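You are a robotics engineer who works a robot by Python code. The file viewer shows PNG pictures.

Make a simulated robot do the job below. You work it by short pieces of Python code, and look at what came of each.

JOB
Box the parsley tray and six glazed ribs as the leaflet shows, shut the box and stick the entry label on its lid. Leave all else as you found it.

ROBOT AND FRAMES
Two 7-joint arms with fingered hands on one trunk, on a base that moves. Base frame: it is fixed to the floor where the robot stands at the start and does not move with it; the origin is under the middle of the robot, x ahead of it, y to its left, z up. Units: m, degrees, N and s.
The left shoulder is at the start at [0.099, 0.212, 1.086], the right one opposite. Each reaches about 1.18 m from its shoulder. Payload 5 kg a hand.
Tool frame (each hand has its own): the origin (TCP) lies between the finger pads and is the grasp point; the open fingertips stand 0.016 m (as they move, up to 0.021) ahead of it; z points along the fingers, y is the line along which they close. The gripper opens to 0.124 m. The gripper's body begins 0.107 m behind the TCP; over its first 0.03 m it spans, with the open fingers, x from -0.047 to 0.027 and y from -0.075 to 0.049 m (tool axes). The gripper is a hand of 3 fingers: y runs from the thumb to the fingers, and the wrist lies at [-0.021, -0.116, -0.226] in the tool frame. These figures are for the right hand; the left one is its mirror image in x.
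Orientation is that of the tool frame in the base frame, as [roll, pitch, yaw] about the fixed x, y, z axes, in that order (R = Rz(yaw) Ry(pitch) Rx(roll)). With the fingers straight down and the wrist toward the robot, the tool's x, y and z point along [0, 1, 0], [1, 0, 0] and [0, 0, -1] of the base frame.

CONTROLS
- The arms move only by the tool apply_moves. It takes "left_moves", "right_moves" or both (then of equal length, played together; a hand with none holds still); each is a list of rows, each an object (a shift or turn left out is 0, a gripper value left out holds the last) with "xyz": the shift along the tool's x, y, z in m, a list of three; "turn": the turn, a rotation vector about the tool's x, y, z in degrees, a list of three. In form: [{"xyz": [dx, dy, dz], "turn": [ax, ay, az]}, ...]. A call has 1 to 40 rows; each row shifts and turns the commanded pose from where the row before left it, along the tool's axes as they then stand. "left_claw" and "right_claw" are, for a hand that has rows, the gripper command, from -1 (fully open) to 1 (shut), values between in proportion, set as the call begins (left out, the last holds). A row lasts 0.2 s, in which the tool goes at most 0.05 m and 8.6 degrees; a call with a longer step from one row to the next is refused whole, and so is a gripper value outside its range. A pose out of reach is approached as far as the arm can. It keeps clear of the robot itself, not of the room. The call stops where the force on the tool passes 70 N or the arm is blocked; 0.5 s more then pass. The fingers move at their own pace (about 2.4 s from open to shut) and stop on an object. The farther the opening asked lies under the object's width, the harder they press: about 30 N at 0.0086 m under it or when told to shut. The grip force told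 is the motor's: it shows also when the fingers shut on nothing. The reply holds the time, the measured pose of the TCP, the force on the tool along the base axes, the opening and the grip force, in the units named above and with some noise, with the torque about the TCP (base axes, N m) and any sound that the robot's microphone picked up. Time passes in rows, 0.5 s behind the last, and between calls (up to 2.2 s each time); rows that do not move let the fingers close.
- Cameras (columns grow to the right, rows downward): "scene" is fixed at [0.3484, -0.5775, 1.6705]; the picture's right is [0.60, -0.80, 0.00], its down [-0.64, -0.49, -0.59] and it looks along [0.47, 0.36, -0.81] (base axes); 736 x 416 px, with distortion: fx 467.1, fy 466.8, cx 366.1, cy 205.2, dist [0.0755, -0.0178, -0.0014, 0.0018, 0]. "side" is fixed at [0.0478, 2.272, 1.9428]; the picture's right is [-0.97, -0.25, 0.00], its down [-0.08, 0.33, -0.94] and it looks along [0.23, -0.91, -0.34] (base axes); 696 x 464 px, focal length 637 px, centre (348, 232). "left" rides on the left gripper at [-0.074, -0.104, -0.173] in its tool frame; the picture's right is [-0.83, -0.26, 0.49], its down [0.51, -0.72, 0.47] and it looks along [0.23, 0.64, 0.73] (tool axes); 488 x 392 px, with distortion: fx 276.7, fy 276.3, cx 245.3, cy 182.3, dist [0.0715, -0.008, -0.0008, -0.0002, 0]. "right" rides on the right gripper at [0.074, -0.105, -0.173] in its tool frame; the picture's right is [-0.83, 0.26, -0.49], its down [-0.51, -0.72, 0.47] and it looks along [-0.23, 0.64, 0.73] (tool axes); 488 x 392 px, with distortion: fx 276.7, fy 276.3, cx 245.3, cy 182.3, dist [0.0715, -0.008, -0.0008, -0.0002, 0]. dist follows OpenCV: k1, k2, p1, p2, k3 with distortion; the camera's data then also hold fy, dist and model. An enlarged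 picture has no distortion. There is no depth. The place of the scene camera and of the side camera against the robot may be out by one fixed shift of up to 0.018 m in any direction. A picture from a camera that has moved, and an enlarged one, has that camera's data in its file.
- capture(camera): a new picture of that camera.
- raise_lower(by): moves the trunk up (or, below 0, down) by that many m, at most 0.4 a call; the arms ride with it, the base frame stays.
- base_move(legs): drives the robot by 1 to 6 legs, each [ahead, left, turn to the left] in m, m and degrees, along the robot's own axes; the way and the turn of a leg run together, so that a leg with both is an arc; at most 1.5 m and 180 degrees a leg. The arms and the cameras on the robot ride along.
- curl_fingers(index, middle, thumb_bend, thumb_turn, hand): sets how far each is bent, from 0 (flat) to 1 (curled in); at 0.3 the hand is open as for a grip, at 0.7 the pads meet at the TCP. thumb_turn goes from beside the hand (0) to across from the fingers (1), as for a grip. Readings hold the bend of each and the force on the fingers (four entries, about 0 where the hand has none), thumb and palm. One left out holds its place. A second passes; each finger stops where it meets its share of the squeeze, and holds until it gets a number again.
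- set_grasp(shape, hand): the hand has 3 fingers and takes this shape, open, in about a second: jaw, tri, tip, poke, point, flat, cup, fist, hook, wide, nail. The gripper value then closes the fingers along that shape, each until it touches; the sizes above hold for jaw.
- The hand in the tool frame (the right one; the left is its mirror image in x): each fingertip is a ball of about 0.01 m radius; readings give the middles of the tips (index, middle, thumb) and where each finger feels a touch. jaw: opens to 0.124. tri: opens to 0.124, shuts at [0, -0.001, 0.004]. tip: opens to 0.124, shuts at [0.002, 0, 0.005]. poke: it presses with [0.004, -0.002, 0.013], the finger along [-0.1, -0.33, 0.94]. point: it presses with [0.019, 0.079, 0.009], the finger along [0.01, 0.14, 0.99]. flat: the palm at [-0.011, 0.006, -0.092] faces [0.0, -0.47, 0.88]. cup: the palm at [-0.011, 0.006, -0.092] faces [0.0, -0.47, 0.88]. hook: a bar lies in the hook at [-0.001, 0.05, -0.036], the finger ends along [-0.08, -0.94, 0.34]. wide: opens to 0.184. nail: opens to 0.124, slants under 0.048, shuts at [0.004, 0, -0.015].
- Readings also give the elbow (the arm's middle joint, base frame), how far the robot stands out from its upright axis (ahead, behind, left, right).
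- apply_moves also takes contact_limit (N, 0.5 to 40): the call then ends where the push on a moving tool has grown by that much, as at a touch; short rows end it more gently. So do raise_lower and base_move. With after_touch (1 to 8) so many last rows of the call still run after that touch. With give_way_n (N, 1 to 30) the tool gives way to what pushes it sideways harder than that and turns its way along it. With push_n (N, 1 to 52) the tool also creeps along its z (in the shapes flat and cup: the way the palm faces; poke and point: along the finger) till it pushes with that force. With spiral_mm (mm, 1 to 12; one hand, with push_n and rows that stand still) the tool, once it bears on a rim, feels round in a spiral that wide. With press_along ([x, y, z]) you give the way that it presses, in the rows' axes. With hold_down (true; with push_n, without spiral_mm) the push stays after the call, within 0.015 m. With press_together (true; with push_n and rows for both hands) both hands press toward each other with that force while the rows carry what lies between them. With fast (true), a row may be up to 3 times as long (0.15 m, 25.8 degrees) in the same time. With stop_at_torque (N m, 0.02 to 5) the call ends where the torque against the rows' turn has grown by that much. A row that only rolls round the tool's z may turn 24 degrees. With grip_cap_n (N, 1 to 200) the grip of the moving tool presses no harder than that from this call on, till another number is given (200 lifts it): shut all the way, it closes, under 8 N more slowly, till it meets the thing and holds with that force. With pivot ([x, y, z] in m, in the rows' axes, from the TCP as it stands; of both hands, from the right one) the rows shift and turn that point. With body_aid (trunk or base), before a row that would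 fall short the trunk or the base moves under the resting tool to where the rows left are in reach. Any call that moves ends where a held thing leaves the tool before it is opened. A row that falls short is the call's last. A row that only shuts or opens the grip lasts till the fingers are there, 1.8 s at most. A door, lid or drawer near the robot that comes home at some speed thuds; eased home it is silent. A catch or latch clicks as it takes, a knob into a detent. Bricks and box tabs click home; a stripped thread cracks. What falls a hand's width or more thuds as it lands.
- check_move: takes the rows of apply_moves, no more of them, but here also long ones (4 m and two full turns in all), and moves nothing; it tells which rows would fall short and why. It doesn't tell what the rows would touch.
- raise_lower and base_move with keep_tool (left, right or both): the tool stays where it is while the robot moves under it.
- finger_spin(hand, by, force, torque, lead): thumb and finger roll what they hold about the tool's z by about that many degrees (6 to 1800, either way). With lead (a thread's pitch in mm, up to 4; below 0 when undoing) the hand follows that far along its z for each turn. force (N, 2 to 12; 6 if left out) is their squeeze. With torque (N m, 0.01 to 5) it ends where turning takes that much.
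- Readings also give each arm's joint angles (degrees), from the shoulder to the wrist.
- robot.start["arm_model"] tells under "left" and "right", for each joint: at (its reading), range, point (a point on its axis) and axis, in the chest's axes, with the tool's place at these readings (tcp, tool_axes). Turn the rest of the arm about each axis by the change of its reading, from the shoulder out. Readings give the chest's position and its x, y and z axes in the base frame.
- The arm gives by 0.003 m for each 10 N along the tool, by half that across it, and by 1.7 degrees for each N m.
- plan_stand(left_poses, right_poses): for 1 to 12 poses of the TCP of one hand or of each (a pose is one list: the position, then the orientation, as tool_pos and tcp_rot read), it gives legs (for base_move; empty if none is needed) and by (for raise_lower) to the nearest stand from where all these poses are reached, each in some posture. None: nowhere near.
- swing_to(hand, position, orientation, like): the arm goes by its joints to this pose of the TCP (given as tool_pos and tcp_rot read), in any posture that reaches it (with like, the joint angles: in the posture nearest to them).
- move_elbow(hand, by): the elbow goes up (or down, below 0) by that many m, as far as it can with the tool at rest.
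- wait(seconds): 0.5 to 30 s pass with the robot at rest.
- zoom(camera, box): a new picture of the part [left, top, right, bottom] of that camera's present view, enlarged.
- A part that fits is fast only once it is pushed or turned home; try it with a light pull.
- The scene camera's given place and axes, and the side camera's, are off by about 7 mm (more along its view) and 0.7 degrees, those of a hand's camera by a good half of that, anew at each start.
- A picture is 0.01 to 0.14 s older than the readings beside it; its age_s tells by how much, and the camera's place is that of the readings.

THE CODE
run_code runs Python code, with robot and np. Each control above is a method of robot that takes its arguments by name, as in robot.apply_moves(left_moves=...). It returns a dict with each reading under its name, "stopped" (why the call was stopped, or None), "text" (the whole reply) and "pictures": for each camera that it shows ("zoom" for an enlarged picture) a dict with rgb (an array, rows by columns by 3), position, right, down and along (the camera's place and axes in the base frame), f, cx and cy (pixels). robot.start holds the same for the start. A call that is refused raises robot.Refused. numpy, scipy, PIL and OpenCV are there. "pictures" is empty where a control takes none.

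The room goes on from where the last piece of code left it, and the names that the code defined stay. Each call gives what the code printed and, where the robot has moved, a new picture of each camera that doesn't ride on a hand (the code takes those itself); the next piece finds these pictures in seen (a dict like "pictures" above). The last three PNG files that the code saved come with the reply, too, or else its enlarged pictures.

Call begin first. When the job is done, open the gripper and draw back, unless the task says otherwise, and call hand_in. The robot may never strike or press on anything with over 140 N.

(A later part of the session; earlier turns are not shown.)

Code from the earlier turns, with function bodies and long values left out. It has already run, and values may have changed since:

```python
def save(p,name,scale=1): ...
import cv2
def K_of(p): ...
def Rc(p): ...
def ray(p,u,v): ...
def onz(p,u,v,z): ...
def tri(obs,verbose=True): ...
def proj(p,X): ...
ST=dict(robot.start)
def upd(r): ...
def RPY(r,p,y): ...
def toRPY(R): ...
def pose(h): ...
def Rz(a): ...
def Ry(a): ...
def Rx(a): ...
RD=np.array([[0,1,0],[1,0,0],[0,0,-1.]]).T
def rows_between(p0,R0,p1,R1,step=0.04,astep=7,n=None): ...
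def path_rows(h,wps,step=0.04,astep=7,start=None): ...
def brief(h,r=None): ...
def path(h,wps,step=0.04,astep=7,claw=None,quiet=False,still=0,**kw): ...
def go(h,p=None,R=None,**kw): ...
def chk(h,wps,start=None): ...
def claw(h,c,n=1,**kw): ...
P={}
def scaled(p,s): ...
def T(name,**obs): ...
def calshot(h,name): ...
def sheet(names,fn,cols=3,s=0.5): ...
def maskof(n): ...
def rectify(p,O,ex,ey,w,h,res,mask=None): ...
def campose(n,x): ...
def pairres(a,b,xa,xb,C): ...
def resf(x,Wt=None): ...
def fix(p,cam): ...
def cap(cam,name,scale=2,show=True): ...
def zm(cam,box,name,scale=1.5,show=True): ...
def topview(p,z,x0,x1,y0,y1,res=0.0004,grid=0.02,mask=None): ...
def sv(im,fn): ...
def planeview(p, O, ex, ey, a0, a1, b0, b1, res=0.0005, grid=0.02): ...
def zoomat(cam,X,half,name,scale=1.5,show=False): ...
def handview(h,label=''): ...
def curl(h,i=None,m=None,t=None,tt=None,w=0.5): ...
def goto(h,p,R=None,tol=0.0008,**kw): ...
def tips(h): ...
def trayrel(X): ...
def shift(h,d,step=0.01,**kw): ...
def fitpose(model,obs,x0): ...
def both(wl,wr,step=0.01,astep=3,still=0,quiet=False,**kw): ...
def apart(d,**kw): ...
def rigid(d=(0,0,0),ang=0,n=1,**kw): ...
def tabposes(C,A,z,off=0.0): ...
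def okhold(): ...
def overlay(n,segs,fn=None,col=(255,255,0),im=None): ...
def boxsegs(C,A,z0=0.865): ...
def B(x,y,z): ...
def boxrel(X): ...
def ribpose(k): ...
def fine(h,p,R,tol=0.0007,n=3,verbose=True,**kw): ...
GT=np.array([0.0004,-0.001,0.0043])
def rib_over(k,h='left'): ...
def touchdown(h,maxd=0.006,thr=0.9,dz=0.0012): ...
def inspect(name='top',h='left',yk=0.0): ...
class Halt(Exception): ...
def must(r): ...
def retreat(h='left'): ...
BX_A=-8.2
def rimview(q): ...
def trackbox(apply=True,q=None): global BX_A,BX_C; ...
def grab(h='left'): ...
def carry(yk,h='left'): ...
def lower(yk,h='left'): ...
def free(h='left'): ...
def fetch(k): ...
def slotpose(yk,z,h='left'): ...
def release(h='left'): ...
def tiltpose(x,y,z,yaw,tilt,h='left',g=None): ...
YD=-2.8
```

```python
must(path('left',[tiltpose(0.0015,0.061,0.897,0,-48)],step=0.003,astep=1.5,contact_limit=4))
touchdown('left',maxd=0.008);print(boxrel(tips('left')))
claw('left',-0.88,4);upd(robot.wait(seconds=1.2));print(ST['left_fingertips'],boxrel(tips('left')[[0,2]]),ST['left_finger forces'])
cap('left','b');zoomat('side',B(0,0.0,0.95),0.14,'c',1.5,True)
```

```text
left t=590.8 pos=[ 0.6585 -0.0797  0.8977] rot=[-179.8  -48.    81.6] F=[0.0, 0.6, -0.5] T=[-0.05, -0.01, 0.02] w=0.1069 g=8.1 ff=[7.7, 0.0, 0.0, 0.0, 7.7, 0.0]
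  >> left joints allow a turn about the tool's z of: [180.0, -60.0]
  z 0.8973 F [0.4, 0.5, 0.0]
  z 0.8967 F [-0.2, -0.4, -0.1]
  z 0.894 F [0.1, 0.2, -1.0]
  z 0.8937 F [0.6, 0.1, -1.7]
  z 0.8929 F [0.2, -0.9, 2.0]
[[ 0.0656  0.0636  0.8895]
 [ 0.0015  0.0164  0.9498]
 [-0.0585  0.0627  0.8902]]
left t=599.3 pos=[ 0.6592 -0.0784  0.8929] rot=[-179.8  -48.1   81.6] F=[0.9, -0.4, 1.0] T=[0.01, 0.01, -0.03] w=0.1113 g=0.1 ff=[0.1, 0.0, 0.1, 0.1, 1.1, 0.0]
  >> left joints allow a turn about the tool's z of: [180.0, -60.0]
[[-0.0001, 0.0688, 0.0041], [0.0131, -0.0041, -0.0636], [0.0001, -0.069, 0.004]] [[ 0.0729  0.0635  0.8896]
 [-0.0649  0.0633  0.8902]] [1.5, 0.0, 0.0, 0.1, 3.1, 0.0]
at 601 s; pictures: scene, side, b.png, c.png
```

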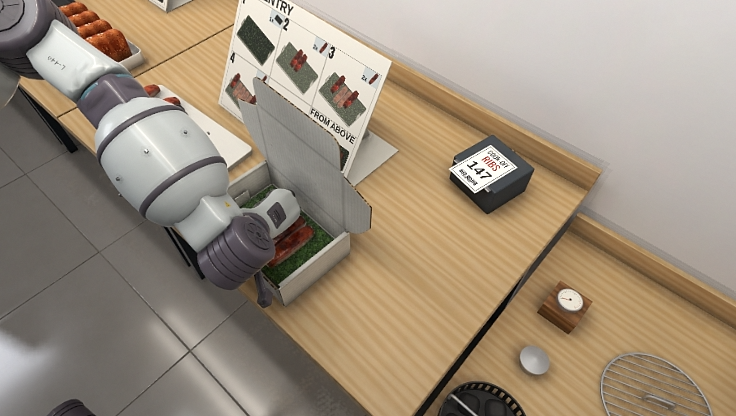

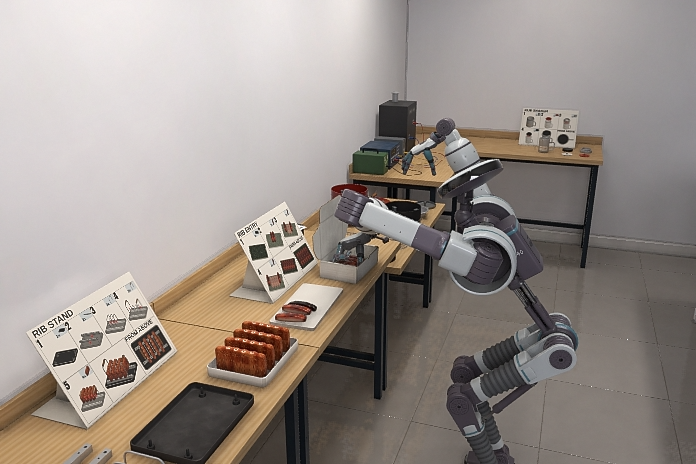

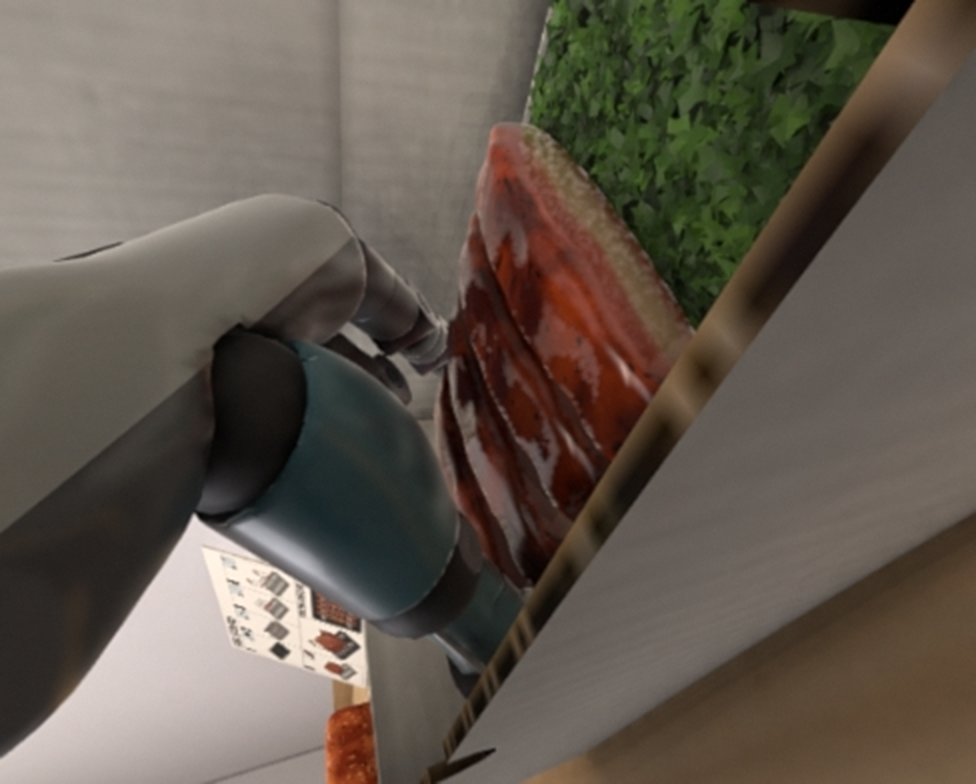

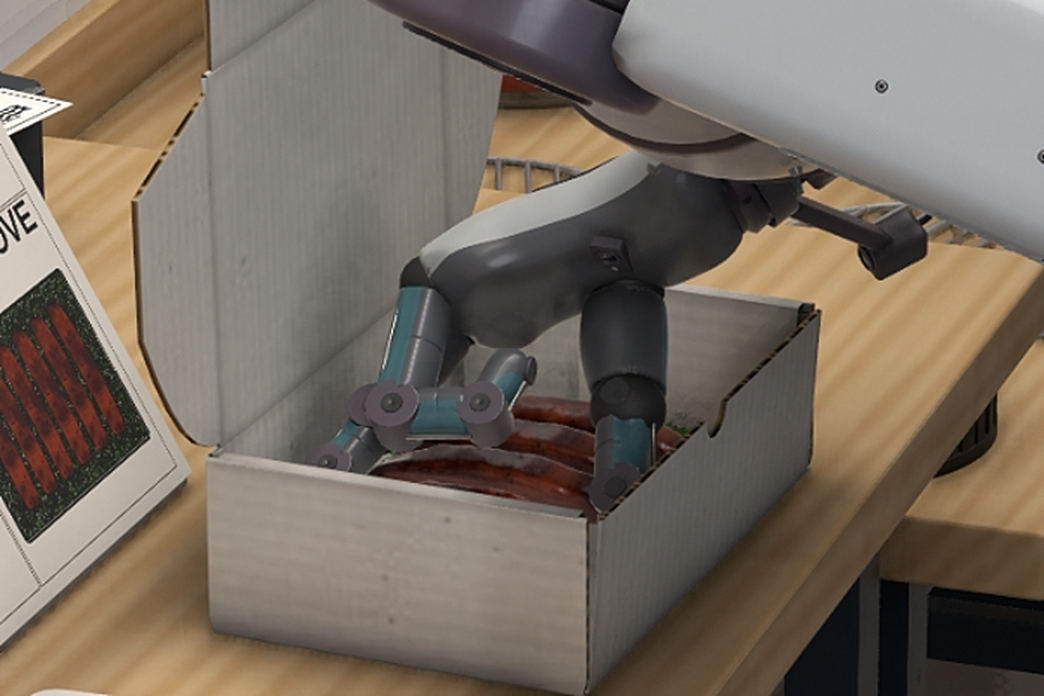

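```python
def pathx(h,wps,**kw):
    r=path(h,wps,**kw)
    if r.get('stopped') and 'held thing' in r['stopped']: r=path(h,wps[-1:],**kw)
    return must(r)
pathx('left',[tiltpose(0.003,0.063,0.900,0,-35)],step=0.003,astep=2,contact_limit=5)
pathx('left',[tiltpose(0.002,0.061,0.912,0,0)],step=0.003,astep=3,contact_limit=5)
retreat();inspect(yk=0.04);trackbox()
```

```text
left t=605.3 pos=[ 0.6569 -0.0784  0.9037] rot=[179.7 -34.9  81.8] F=[0.0, 0.1, -0.6] T=[0.02, -0.03, 0.02] w=0.1116 g=0.1 ff=[0.0, 0.0, 0.0, 0.0, 0.2, 0.0]
  >> left joints allow a turn about the tool's z of: [220.0, -100.0]
left t=608.3 pos=[ 0.6573 -0.0773  0.9175] rot=[-179.9   -0.1   81.3] F=[0.8, 0.1, 0.1] T=[-0.02, -0.01, 0.02] w=0.1107 g=0.1 ff=[0.0, 0.0, 0.1, 0.0, 0.4, 0.1]
  >> left joints allow a turn about the tool's z of: [240.0, -120.0]
box moved [2.8 1.6] -0.58 [0.76, 0.9, 0.89, 0.79, 0.68] -> [ 0.6493 -0.1363] -8.94
at 618 s; pictures: scene, side, top.png
```

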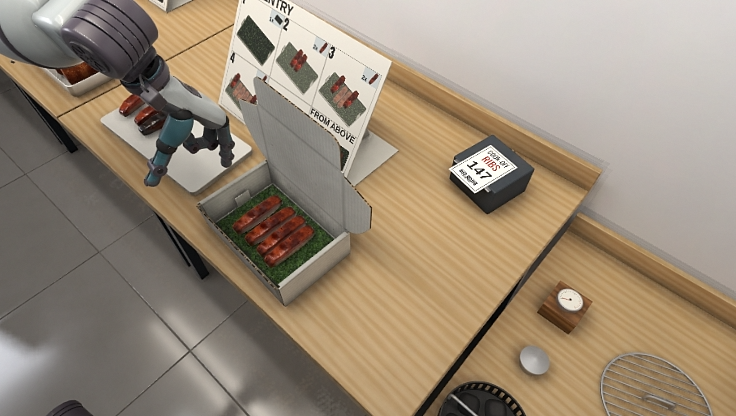

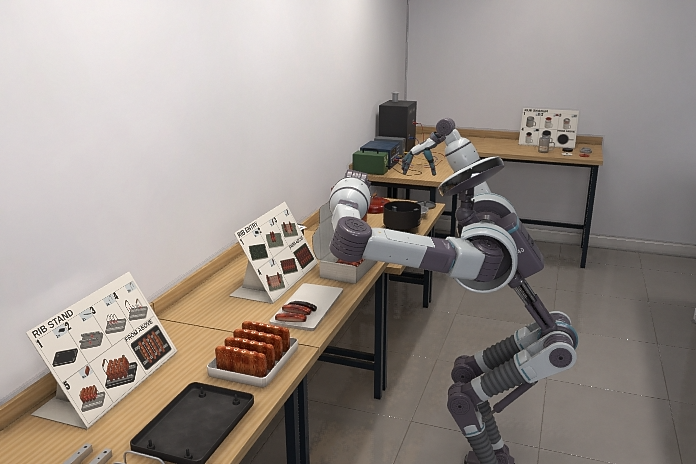

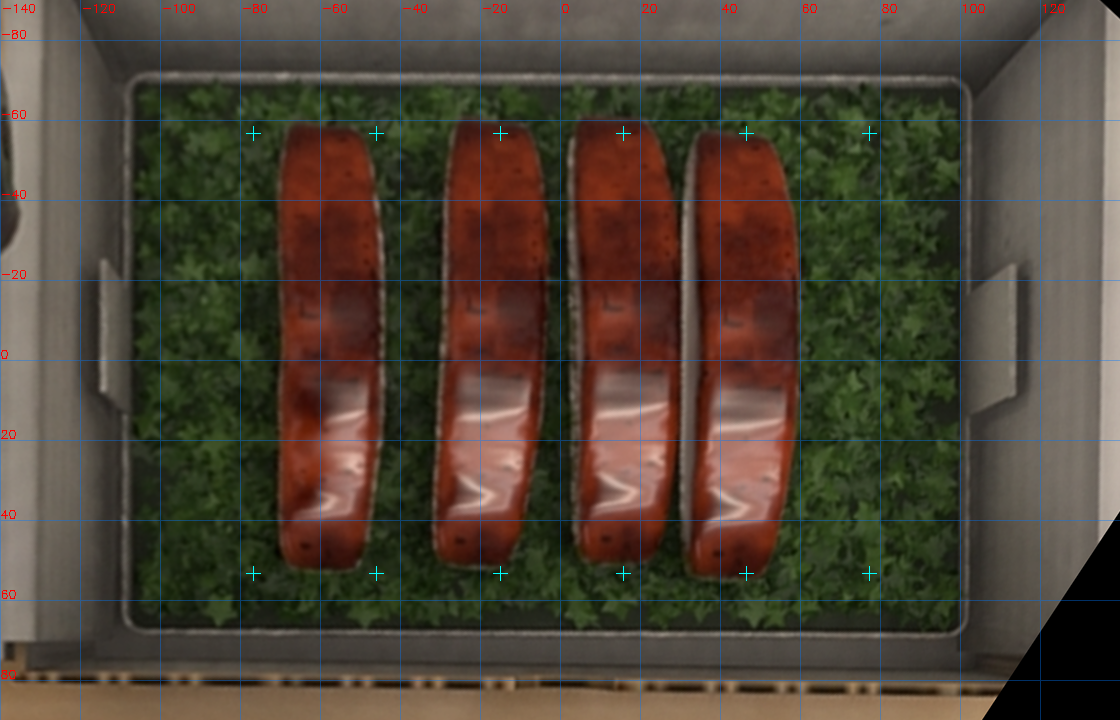

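```python
TRX,TRY=0.0017,-0.0012
def showtop(name='top',fn=None):
    im=planeview(P[name],B(0,0,0.8945),Rz(BX_A)@[0,-1,0],Rz(BX_A)@[-1,0,0],-0.14,0.14,-0.09,0.09,res=0.00025,grid=0.02)
    for k in (-0.077,-0.0462,-0.0154,0.0154,0.0462,0.077):
        for xx in (-0.055,0.055):
            cv2.drawMarker(im,(int((-(TRY+0.001)-k+0.14)/0.00025),int((xx-TRX+0.09)/0.00025)),(0,255,255),cv2.MARKER_CROSS,14,1)
    sv(im,(fn or name)+'.png')
showtop()
def regrip(x,y,yaw,z=0.8915):
    upd(robot.set_grasp(shape='tip',hand='left'));claw('left',-0.88,5,grip_cap_n=200);upd(robot.wait(seconds=1));print(ST['left_fingertips'])
    must(path('left',[tiltpose(x-0.03,y,1.0,yaw,0),tiltpose(x-0.002,y,0.975,yaw,0)],step=0.02,quiet=True))
    must(fine('left',*tiltpose(x,y,0.955,yaw,0)))
    must(go('left',*tiltpose(x,y,0.912,yaw,0),step=0.006,contact_limit=4,quiet=True))
    must(fine('left',*tiltpose(x,y,0.910,yaw,0),n=2,contact_limit=4));print(boxrel(tips('left')[[0,2]]))
    must(go('left',*tiltpose(x,y,z,yaw,0),step=0.002,contact_limit=4,still=2));print(boxrel(tips('left')[[0,2]]))
regrip(0.0005,0.058,0.8)
cap('left','b');zoomat('scene',B(0,0.04,0.9),0.1,'a',1.5,True)
```

```text
left t=626.9 pos=[ 0.6013 -0.0182  1.0338] rot=[-155.9   -0.1   81.9] F=[-0.8, -0.4, 0.1] T=[0.02, 0.01, -0.02] w=0.1124 g=0.0 ff=[0.1, 0.0, 0.1, 0.0, 0.0, 0.1]
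  >> left joints allow a turn about the tool's z of: [170.0, -130.0]
[[0.0003, 0.0674, 0.0033], [0.0129, -0.0034, -0.0573], [-0.0002, -0.0692, 0.0027]]
fine left err mm [ 1.2  1.4 -0.2] F [-0.2, -0.1, 0.2] ff [0.0, 0.0, 0.0, 0.0, 0.1, 0.0]
fine left err mm [ 0.6  0.2 -0.3] F [-1.1, 0.7, 0.7] ff [0.9, 0.0, 0.0, 0.1, 0.0, 0.0]
[[ 0.0693  0.0596  0.9092]
 [-0.0673  0.0571  0.9102]]
left t=638.8 pos=[ 0.6582 -0.08    0.8952] rot=[179.9  -0.1  81.8] F=[0.3, 0.9, 0.0] T=[0.0, -0.02, 0.0] w=0.1114 g=0.1 ff=[0.0, 0.0, 0.1, 0.1, 0.1, 0.0]
  >> left joints allow a turn about the tool's z of: [240.0, -130.0]
[[ 0.0685  0.0576  0.892 ]
 [-0.0691  0.0559  0.8924]]
at 640 s; pictures: scene, side, top.png, b.png, a.png
```

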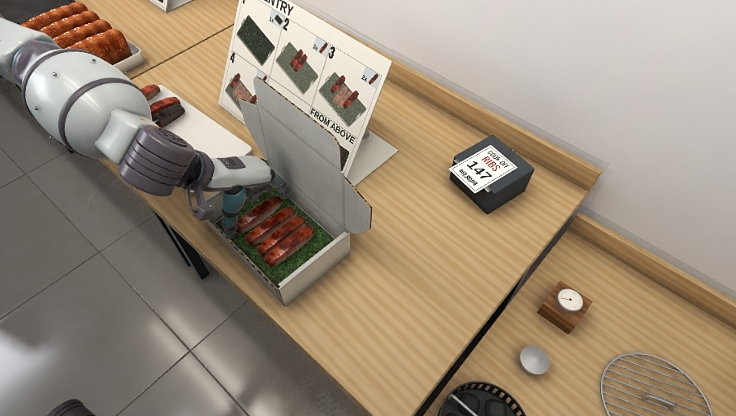

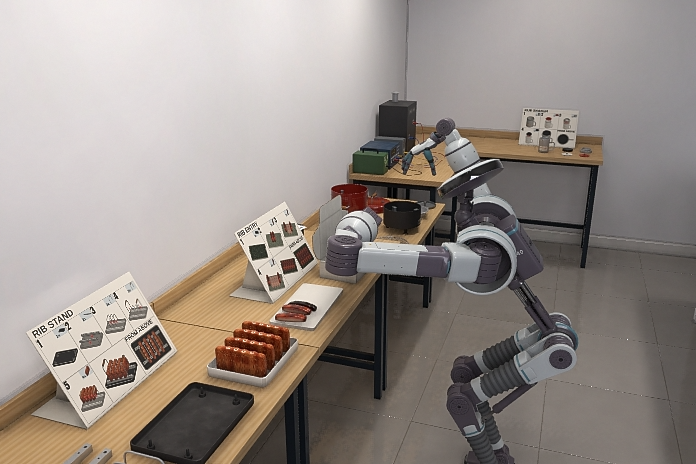

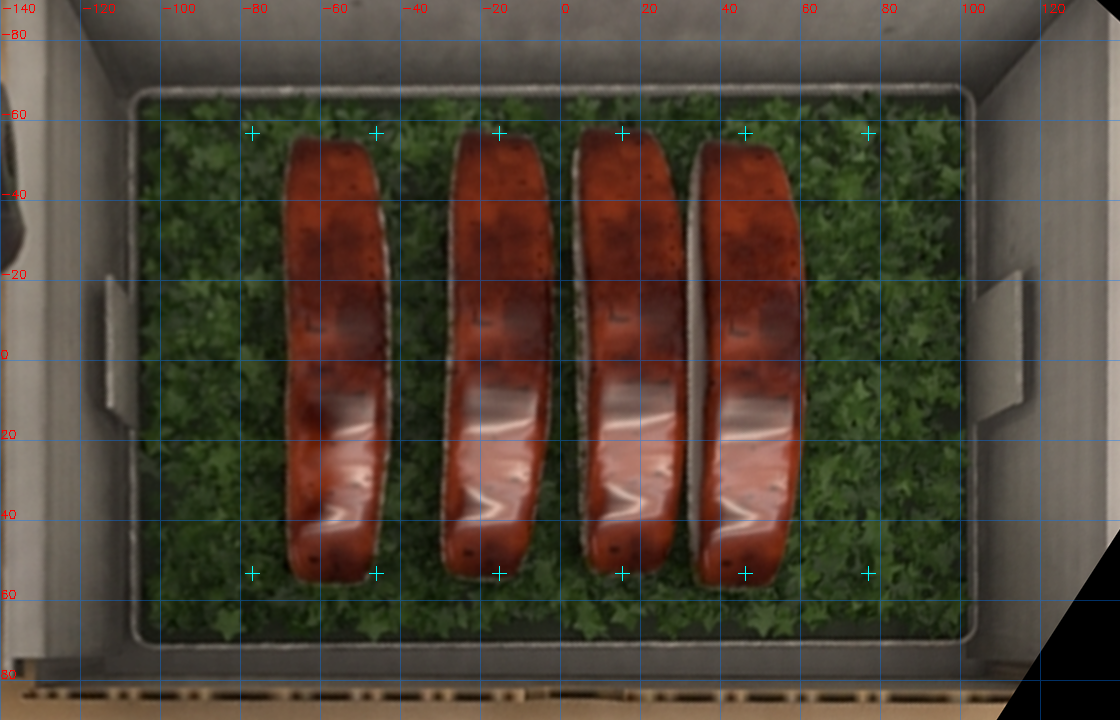

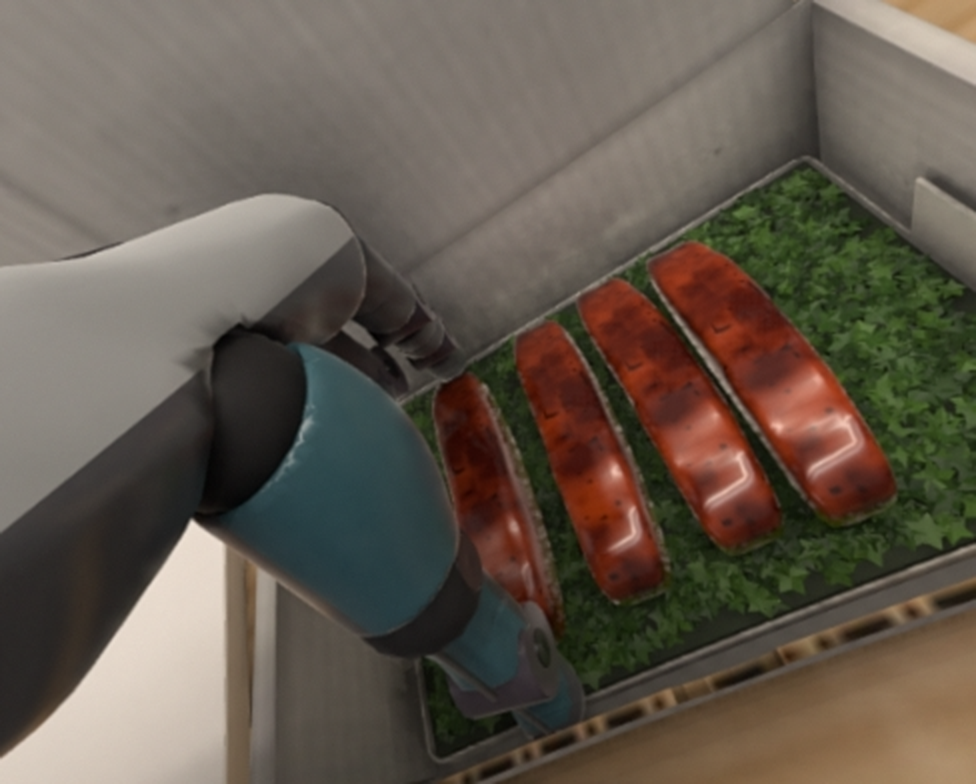

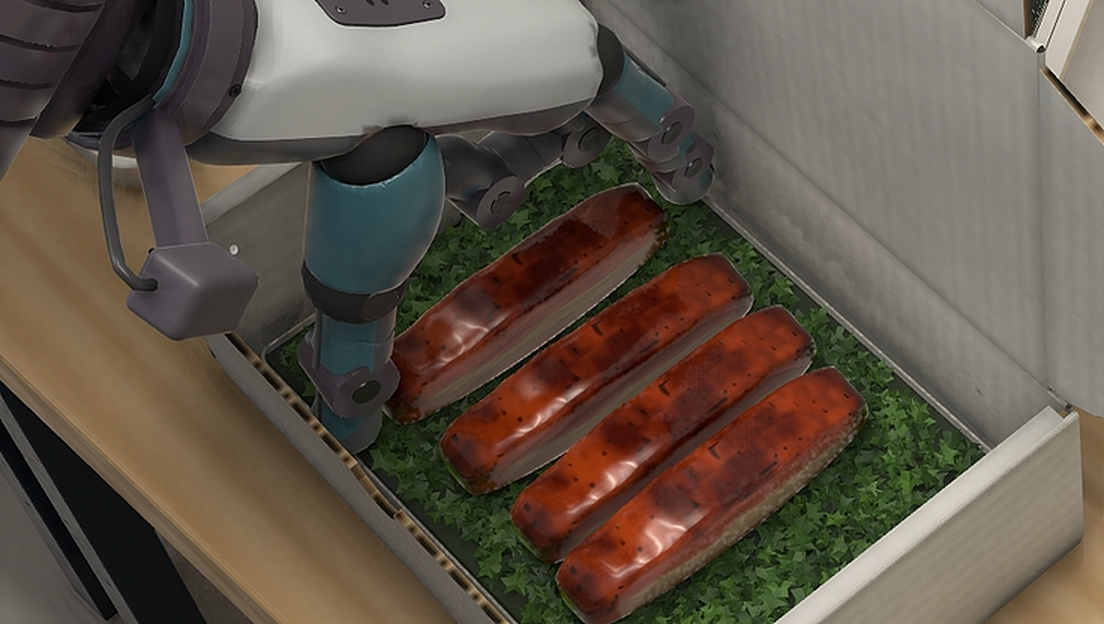

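```python
claw('left',1,5,grip_cap_n=8);upd(robot.wait(seconds=0.5));print(boxrel(tips('left')[[0,2]]),ST['left_finger forces'])
g=boxrel(tips('left')[[0,2]]).mean(0)
must(path('left',[tiltpose(g[0],g[1],g[2]+0.004,0.8,0),tiltpose(g[0]+0.0005,g[1]-0.0105,g[2]+0.004,-0.2,0)],step=0.002,still=2));print(boxrel(tips('left')[[0,2]]))
touchdown('left',maxd=0.008);print(boxrel(tips('left')[[0,2]]))
def release(h='left'):
    claw(h,-0.86,4);upd(robot.wait(seconds=1.2));t=np.array(ST[h+'_fingertips']);print('span',t[0,1]-t[2,1],boxrel(tips(h)[[0,2]]),ST[h+'_finger forces'])
    return t[0,1]-t[2,1]
sp_=release()
cap('left','b');zoomat('scene',B(0,0.04,0.9),0.1,'a',1.5,True)
```

```text
left t=643.3 pos=[ 0.6583 -0.08    0.8954] rot=[179.9  -0.1  81.8] F=[-0.3, -0.5, 0.0] T=[0.01, -0.05, -0.03] w=0.1077 g=7.7 ff=[8.6, 0.1, 0.0, 0.1, 8.1, 0.0]
  >> left joints allow a turn about the tool's z of: [240.0, -130.0]
[[ 0.0621  0.0583  0.8911]
 [-0.0649  0.0568  0.8911]] [8.6, 0.1, 0.0, 0.0, 8.2, 0.1]
left t=646.2 pos=[ 0.6602 -0.0905  0.8995] rot=[-180.     0.    80.9] F=[0.0, 0.6, -0.7] T=[0.01, 0.01, 0.0] w=0.1077 g=7.6 ff=[8.5, 0.1, 0.0, 0.0, 8.3, 0.0]
  >> left joints allow a turn about the tool's z of: [240.0, -130.0]
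[[ 0.0656  0.0473  0.8951]
 [-0.0614  0.0477  0.8953]]
  z 0.8978 F [-0.1, -0.2, -0.6]
  z 0.8958 F [-0.4, -0.5, -0.3]
  z 0.8954 F [0.3, 0.6, -0.9]
  z 0.8949 F [0.1, 0.3, 2.2]
[[ 0.0647  0.0458  0.8905]
 [-0.0615  0.0462  0.8918]]
left t=653.3 pos=[ 0.6581 -0.0902  0.8934] rot=[-180.     0.    80.8] F=[-1.8, 0.4, -0.9] T=[0.0, 0.01, 0.02] w=0.1139 g=0.1 ff=[1.3, 0.0, 0.1, 0.0, 0.4, 0.0]
  >> left joints allow a turn about the tool's z of: [240.0, -130.0]
span 0.1358 [[ 0.069   0.0463  0.89  ]
 [-0.0668  0.0479  0.891 ]] [2.4, 0.0, 0.0, 0.0, 0.9, 0.0]
at 655 s; pictures: scene, side, b.png, a.png
```

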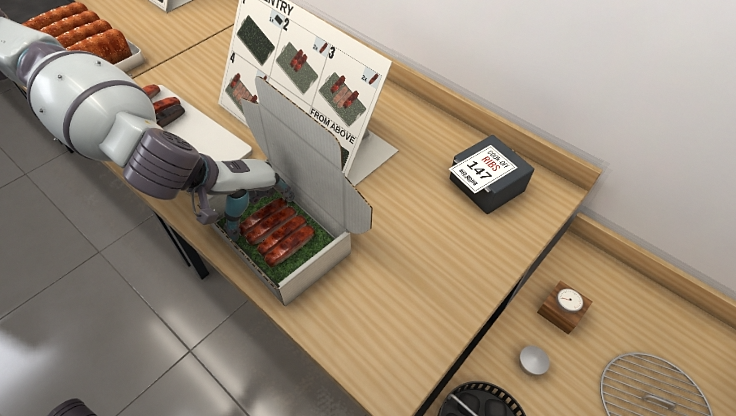

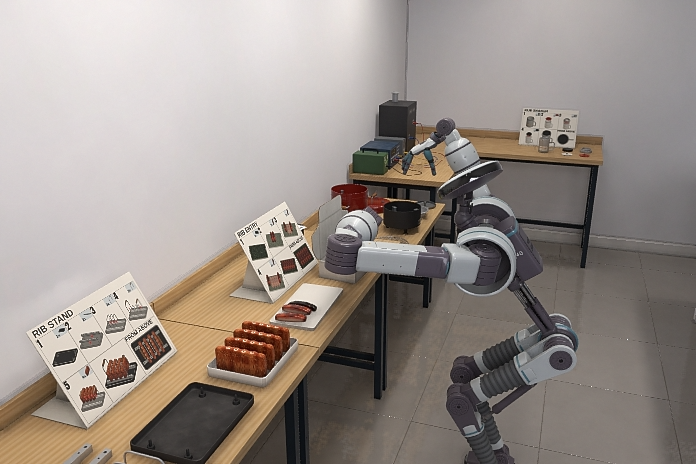

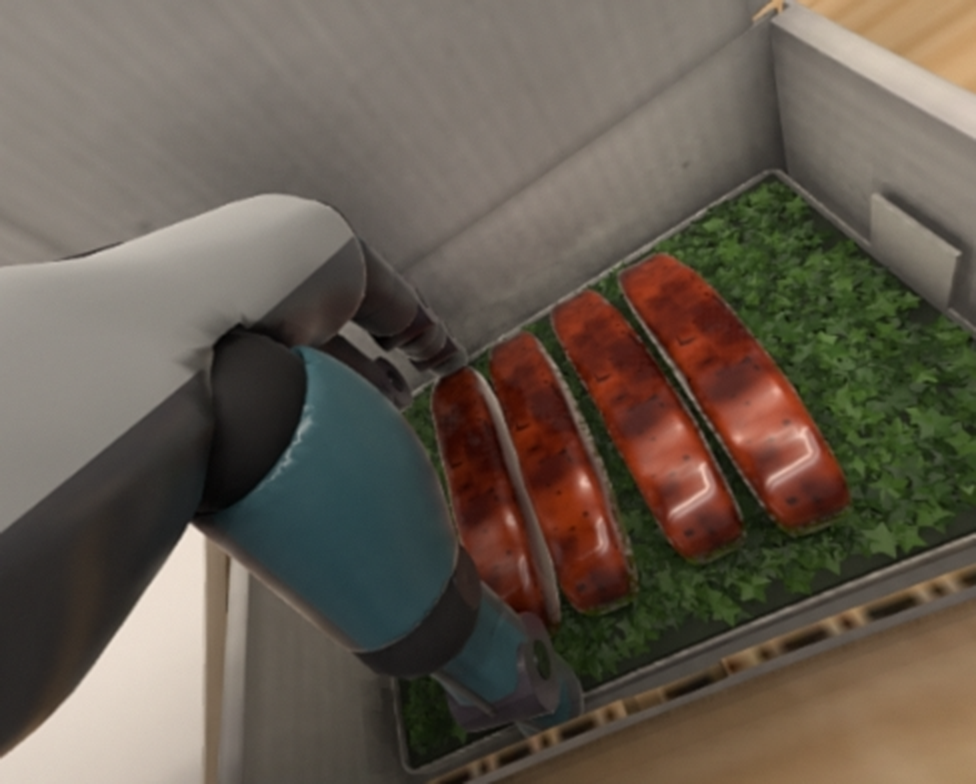

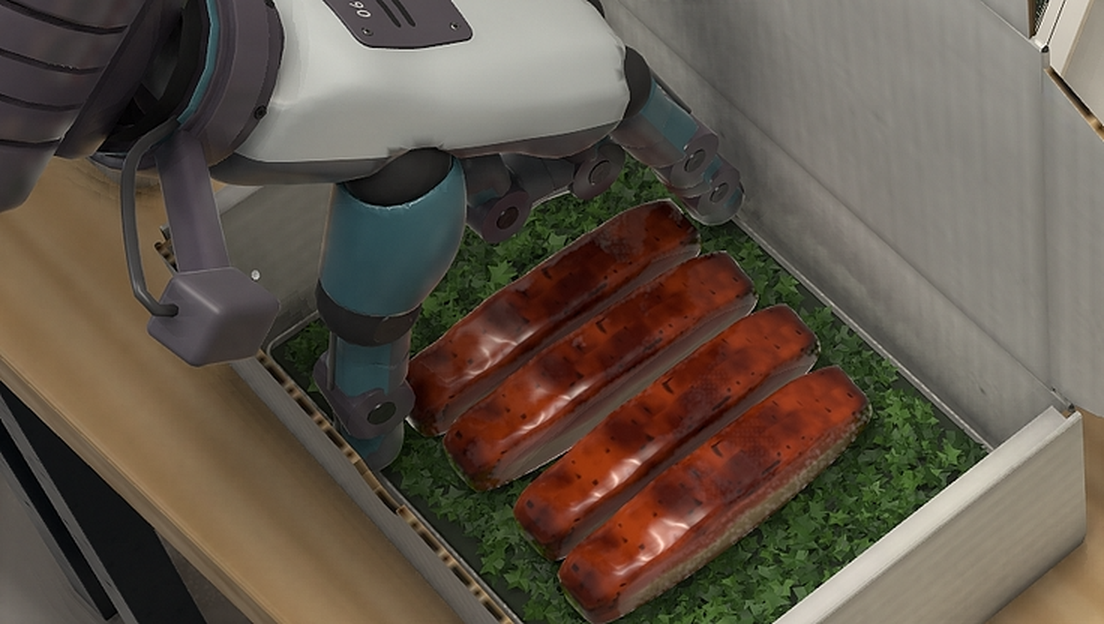

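```python
retreat();inspect(yk=0.03);trackbox();showtop()
def rib_over(c,a,h='left',zt=0.889):
    c=np.array(c);R=Rz(a)@RD;p=np.r_[c,zt]-R@GT
    must(go(h,p+[0,0,0.09],R,claw=-1,quiet=True,grip_cap_n=200))
    must(fine(h,p+[0,0,0.028],R))
    must(go(h,p+[0,0,0.002],R,step=0.008,contact_limit=4,quiet=True))
    for i in range(6):
        t=(tips(h)[[0,2]]-np.r_[c,0])@Rz(a);m=t.mean(0)
        e=np.array([0,-m[1] if abs(m[1])>0.0008 else 0,min(0,zt+0.0006-m[2])])
        if not e.any() or ST[h+'_force'][2]>2.5: break
        if e[2]<0: e[2]=min(e[2],-0.0008)
        shift(h,Rz(a)@e*[0.7,0.7,1],quiet=True,still=2)
    print('tips rel rib',t.round(4),ST[h+'_force'])
upd(robot.set_grasp(shape='tip',hand='left'))
must(go('left',[0.62,0.16,1.04],RD,quiet=True))
rib_over(*ribpose('E'));grab()
cap('left','b')
```

```text
box moved [1.8 0. ] -0.51 [0.75, 0.89, 0.87, 0.79, 0.67] -> [ 0.651  -0.1366] -9.45
fine left err mm [-0.2 -0.6  0.1] F [0.1, -0.2, 0.5] ff [0.0, 0.0, 0.0, 0.0, 0.0, 0.0]
tips rel rib [[ 0.0715 -0.0001  0.8884]
 [-0.0714  0.0009  0.8902]] [0.4, 0.7, -0.6]
left t=679.1 pos=[0.7346 0.3156 0.8929] rot=[179.9   0.2  84.1] F=[0.3, -0.2, 0.6] T=[-0.04, 0.0, 0.01] w=0.1128 g=8.3 ff=[4.8, 0.0, 0.0, 0.0, 4.6, 0.0]
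  >> left joints allow a turn about the tool's z of: [200.0, -130.0]
Traceback (most recent call last):
  File "code78", line 17, in <module>
    rib_over(*ribpose('E'));grab()
                            ~~~~^^
  File "code60", line 27, in grab
    assert 0.098<ST[h+'_gripper_width']<0.112 and ST[h+'_finger forces'][4]>4,'bad grip'
           ^^^^^^^^^^^^^^^^^^^^^^^^^^^^^^^^^^^^^^^^^^^^^^^^^^^^^^^^^^^^^^^^^^
AssertionError: bad grip
at 680 s; pictures: scene, side, top.png
```

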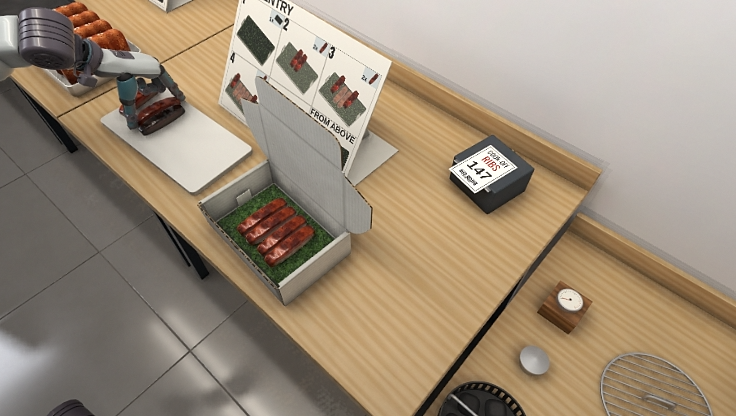

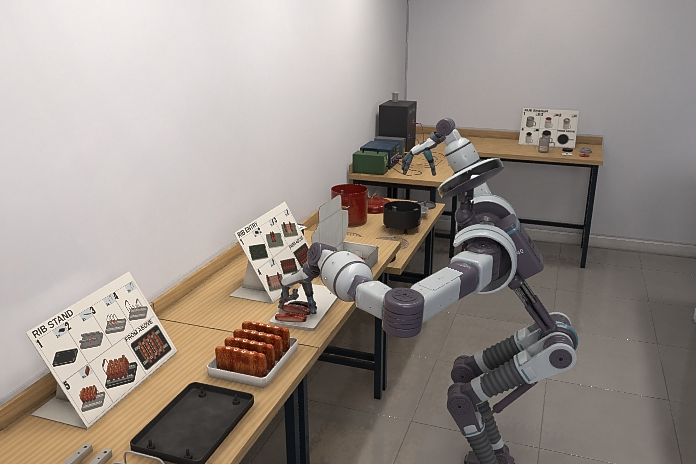

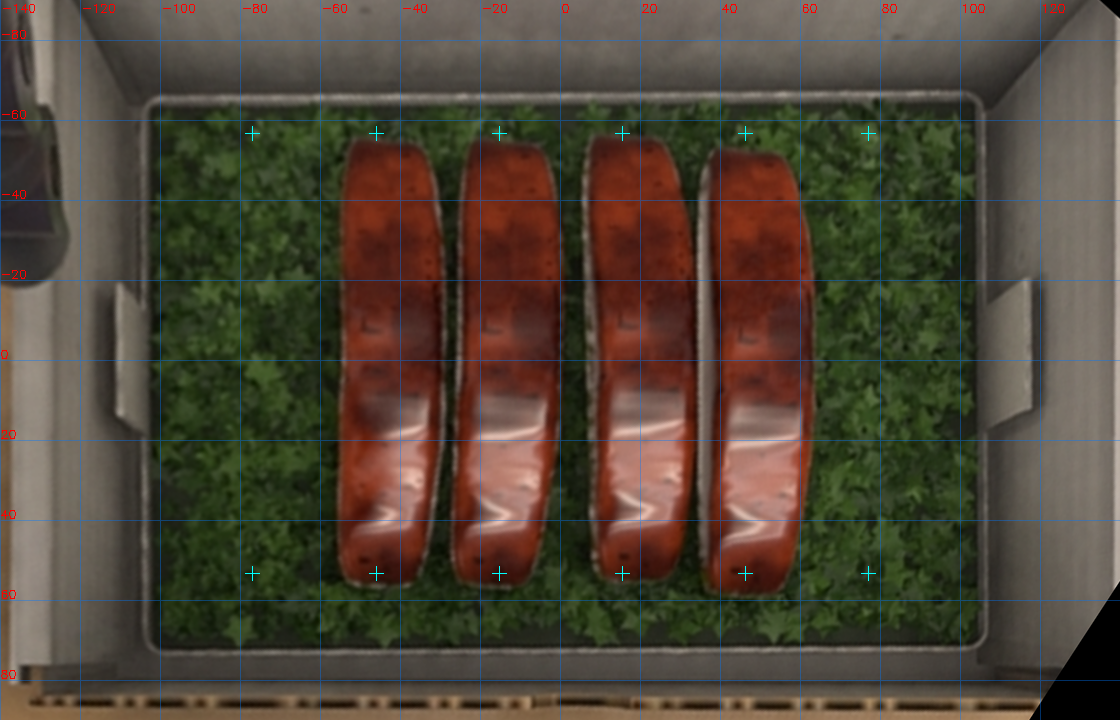

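```python
upd(robot.wait(seconds=1));print(ST['left_fingertips'],ST['left_finger forces'],ST['left_gripper_width'],tips('left'))
cap('left','b');zoomat('side',[0.73,0.315,0.91],0.07,'a',1.5,True)
```

```text
[[-0.0001, 0.0601, 0.0059], [0.0137, -0.0033, -0.07], [-0.0004, -0.0656, 0.004]] [6.1, 0.0, 0.0, 0.0, 5.7, 0.0] 0.1077 [[0.7944 0.3093 0.8869]
 [0.7326 0.3298 0.9626]
 [0.6693 0.3219 0.8886]]
at 684 s; pictures: scene, side, b.png, a.png
```

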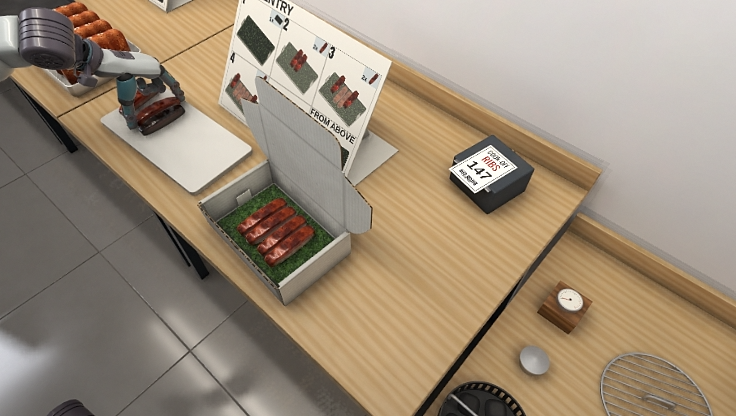

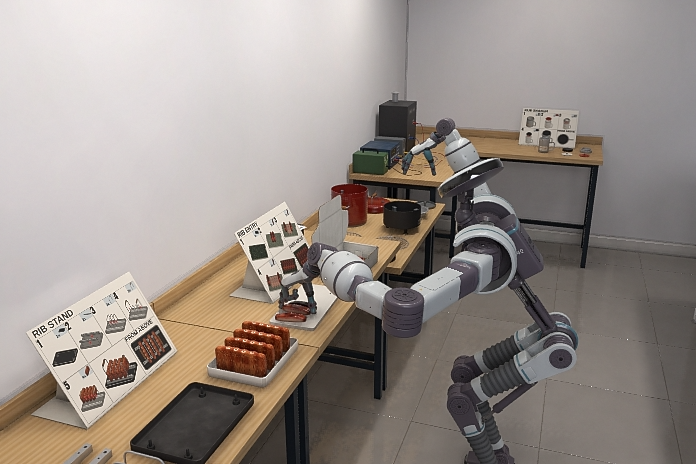

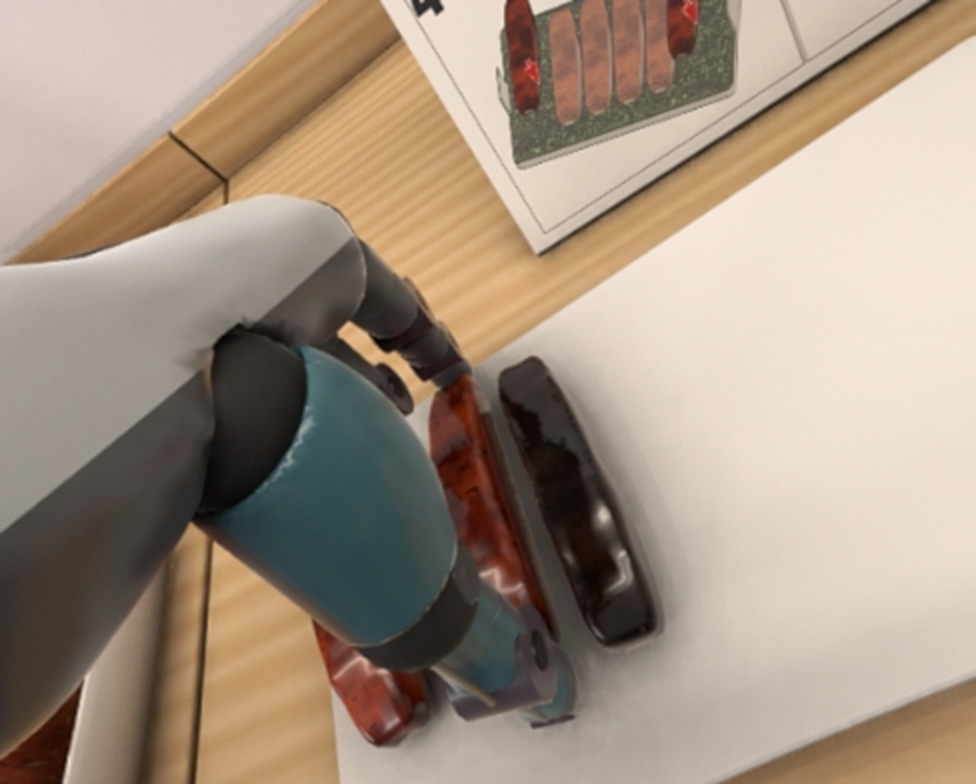

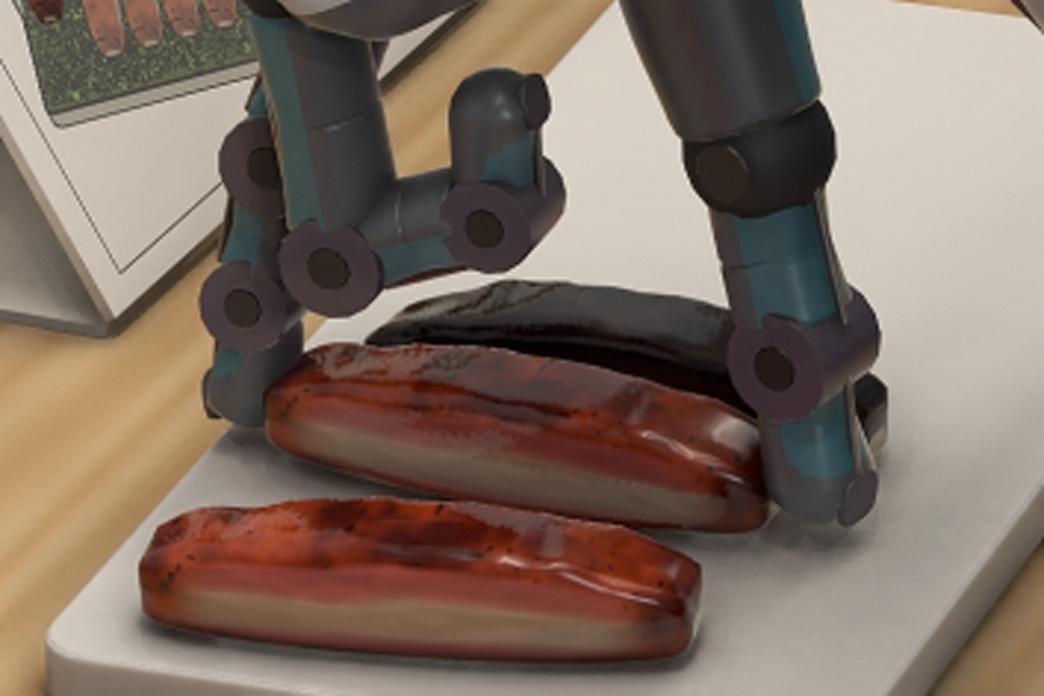

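```python
def grab(h='left'):
    claw(h,1,5,grip_cap_n=8);upd(robot.wait(seconds=1.0));t=np.array(ST[h+'_fingertips'])
    assert 0.121<t[0,1]-t[2,1]<0.131 and ST[h+'_finger forces'][4]>4,'bad grip'
    print('grip z',tips(h)[[0,2],2],ST[h+'_finger forces'])
def gp(c,z,a,h='left'):
    R=Rz(a)@RD;t=np.array(ST[h+'_fingertips']);return np.r_[c,z]-R@((t[0]+t[2])/2),R
TC=np.array([0.69,0.165])
c,a=ribpose('E')
W=[gp(c,0.93,a),gp(TC,0.93,-10),gp(TC,0.90,-20),gp(TC,0.90,-70),gp(TC,0.898,-125)]
r=chk('left',W+[gp(TC,0.94,-125),gp(TC,0.94,-35),gp(TC,0.94,55),gp(TC,0.889,55)])
if 'every row' in r['text']:
    must(path('left',W[:1],step=0.006,quiet=True))
    must(path('left',W[1:],step=0.012,astep=4))
    print(ST['left_elbow'])
cap('left','b')
```

```text
every row is in reach
left fingertips at the last pose, as now bent (base frame): [[0.725, 0.215, 0.89], [0.679, 0.171, 0.966], [0.655, 0.112, 0.891]]
left t=697.5 pos=[0.6888 0.1632 0.9034] rot=[179.8  -0.1 -34.8] F=[-0.2, -0.3, -1.2] T=[-0.02, 0.02, -0.01] w=0.109 g=7.7 ff=[6.4, 0.0, 0.0, 0.1, 6.1, 0.0]
  >> left joints allow a turn about the tool's z of: [110.0, -230.0]
[0.4487, 0.5424, 1.0692]
at 698 s; pictures: scene, side, b.png
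```

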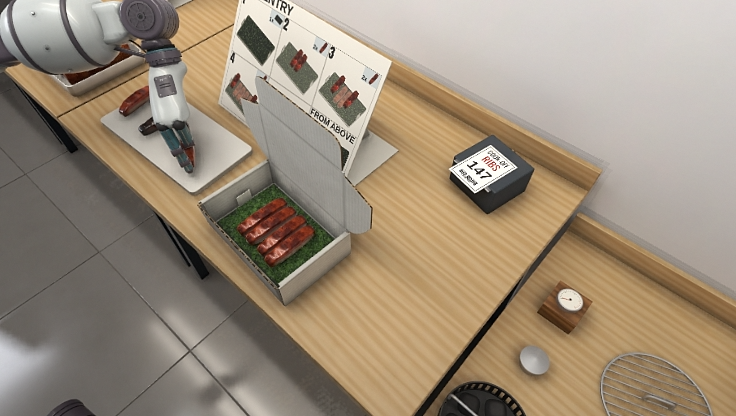

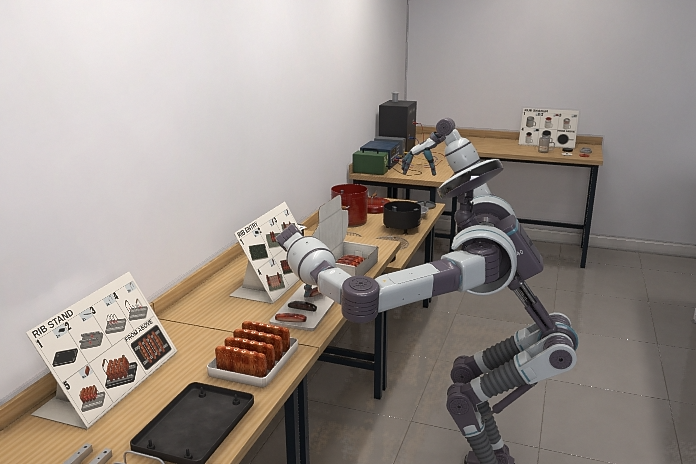

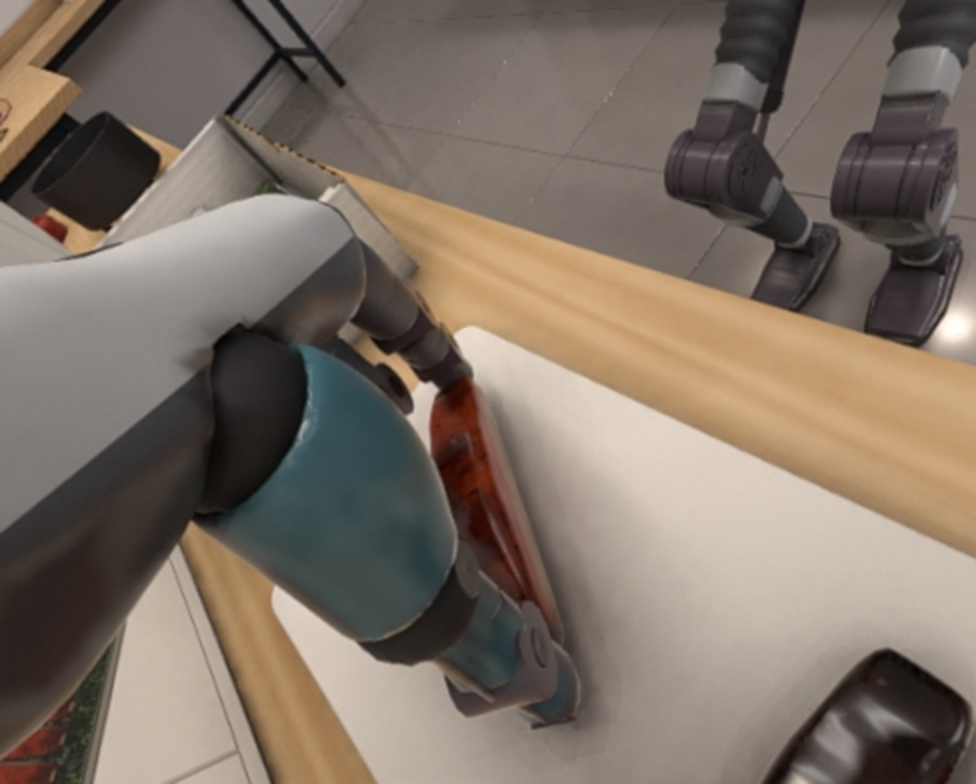

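```python
def setdown_and_swing():
    must(go('left',*gp(TC,0.891,-125),step=0.003,contact_limit=4,quiet=True))
    touchdown('left',maxd=0.008)
    t=tips('left')[[0,2]];c=t.mean(0)[:2];d=t[1]-t[0];a=np.degrees(np.arctan2(d[1],d[0]));print(c,a)
    claw('left',-1,5,grip_cap_n=200)
    must(shift('left',[0,0,0.06],step=0.01,quiet=True))
    must(path('left',[gp(c,0.97,-35),gp(c+[-0.02,0.06],1.0,0)],quiet=True,step=0.03));upd(robot.wait(seconds=0.5))
    zoomat('left',np.r_[c,0.89],0.09,'ribt',2)
    sv(topview(P['ribt'],0.892,0.62,0.77,0.09,0.24,res=0.0002,grid=0.01),'a.png')
    q=zoomat('scene',np.r_[c,0.89],0.09,'ribs',2)
    sv(np.hstack([topview(P[n],0.892,0.62,0.77,0.09,0.24,res=0.0002,grid=0.01) for n in ('ribt','ribs')]),'a.png')
    return c,a
c2,a2=setdown_and_swing()
```

```text
z 0.8934 F [0.4, -0.8, -0.4]
  z 0.8912 F [0.1, 0.4, 0.0]
  z 0.8907 F [-0.1, -0.4, 1.6]
[0.6881 0.1642] 54.627450334713046
left t=706.7 pos=[0.687  0.1622 0.8921] rot=[-179.6   -0.2  -35.1] F=[-0.8, 0.5, 0.0] T=[0.01, -0.01, 0.0] w=0.1172 g=0.0 ff=[0.1, 0.0, 0.1, 0.0, 0.0, 0.0]
  >> left joints allow a turn about the tool's z of: [110.0, -230.0]
at 714 s; pictures: scene, side, a.png
```

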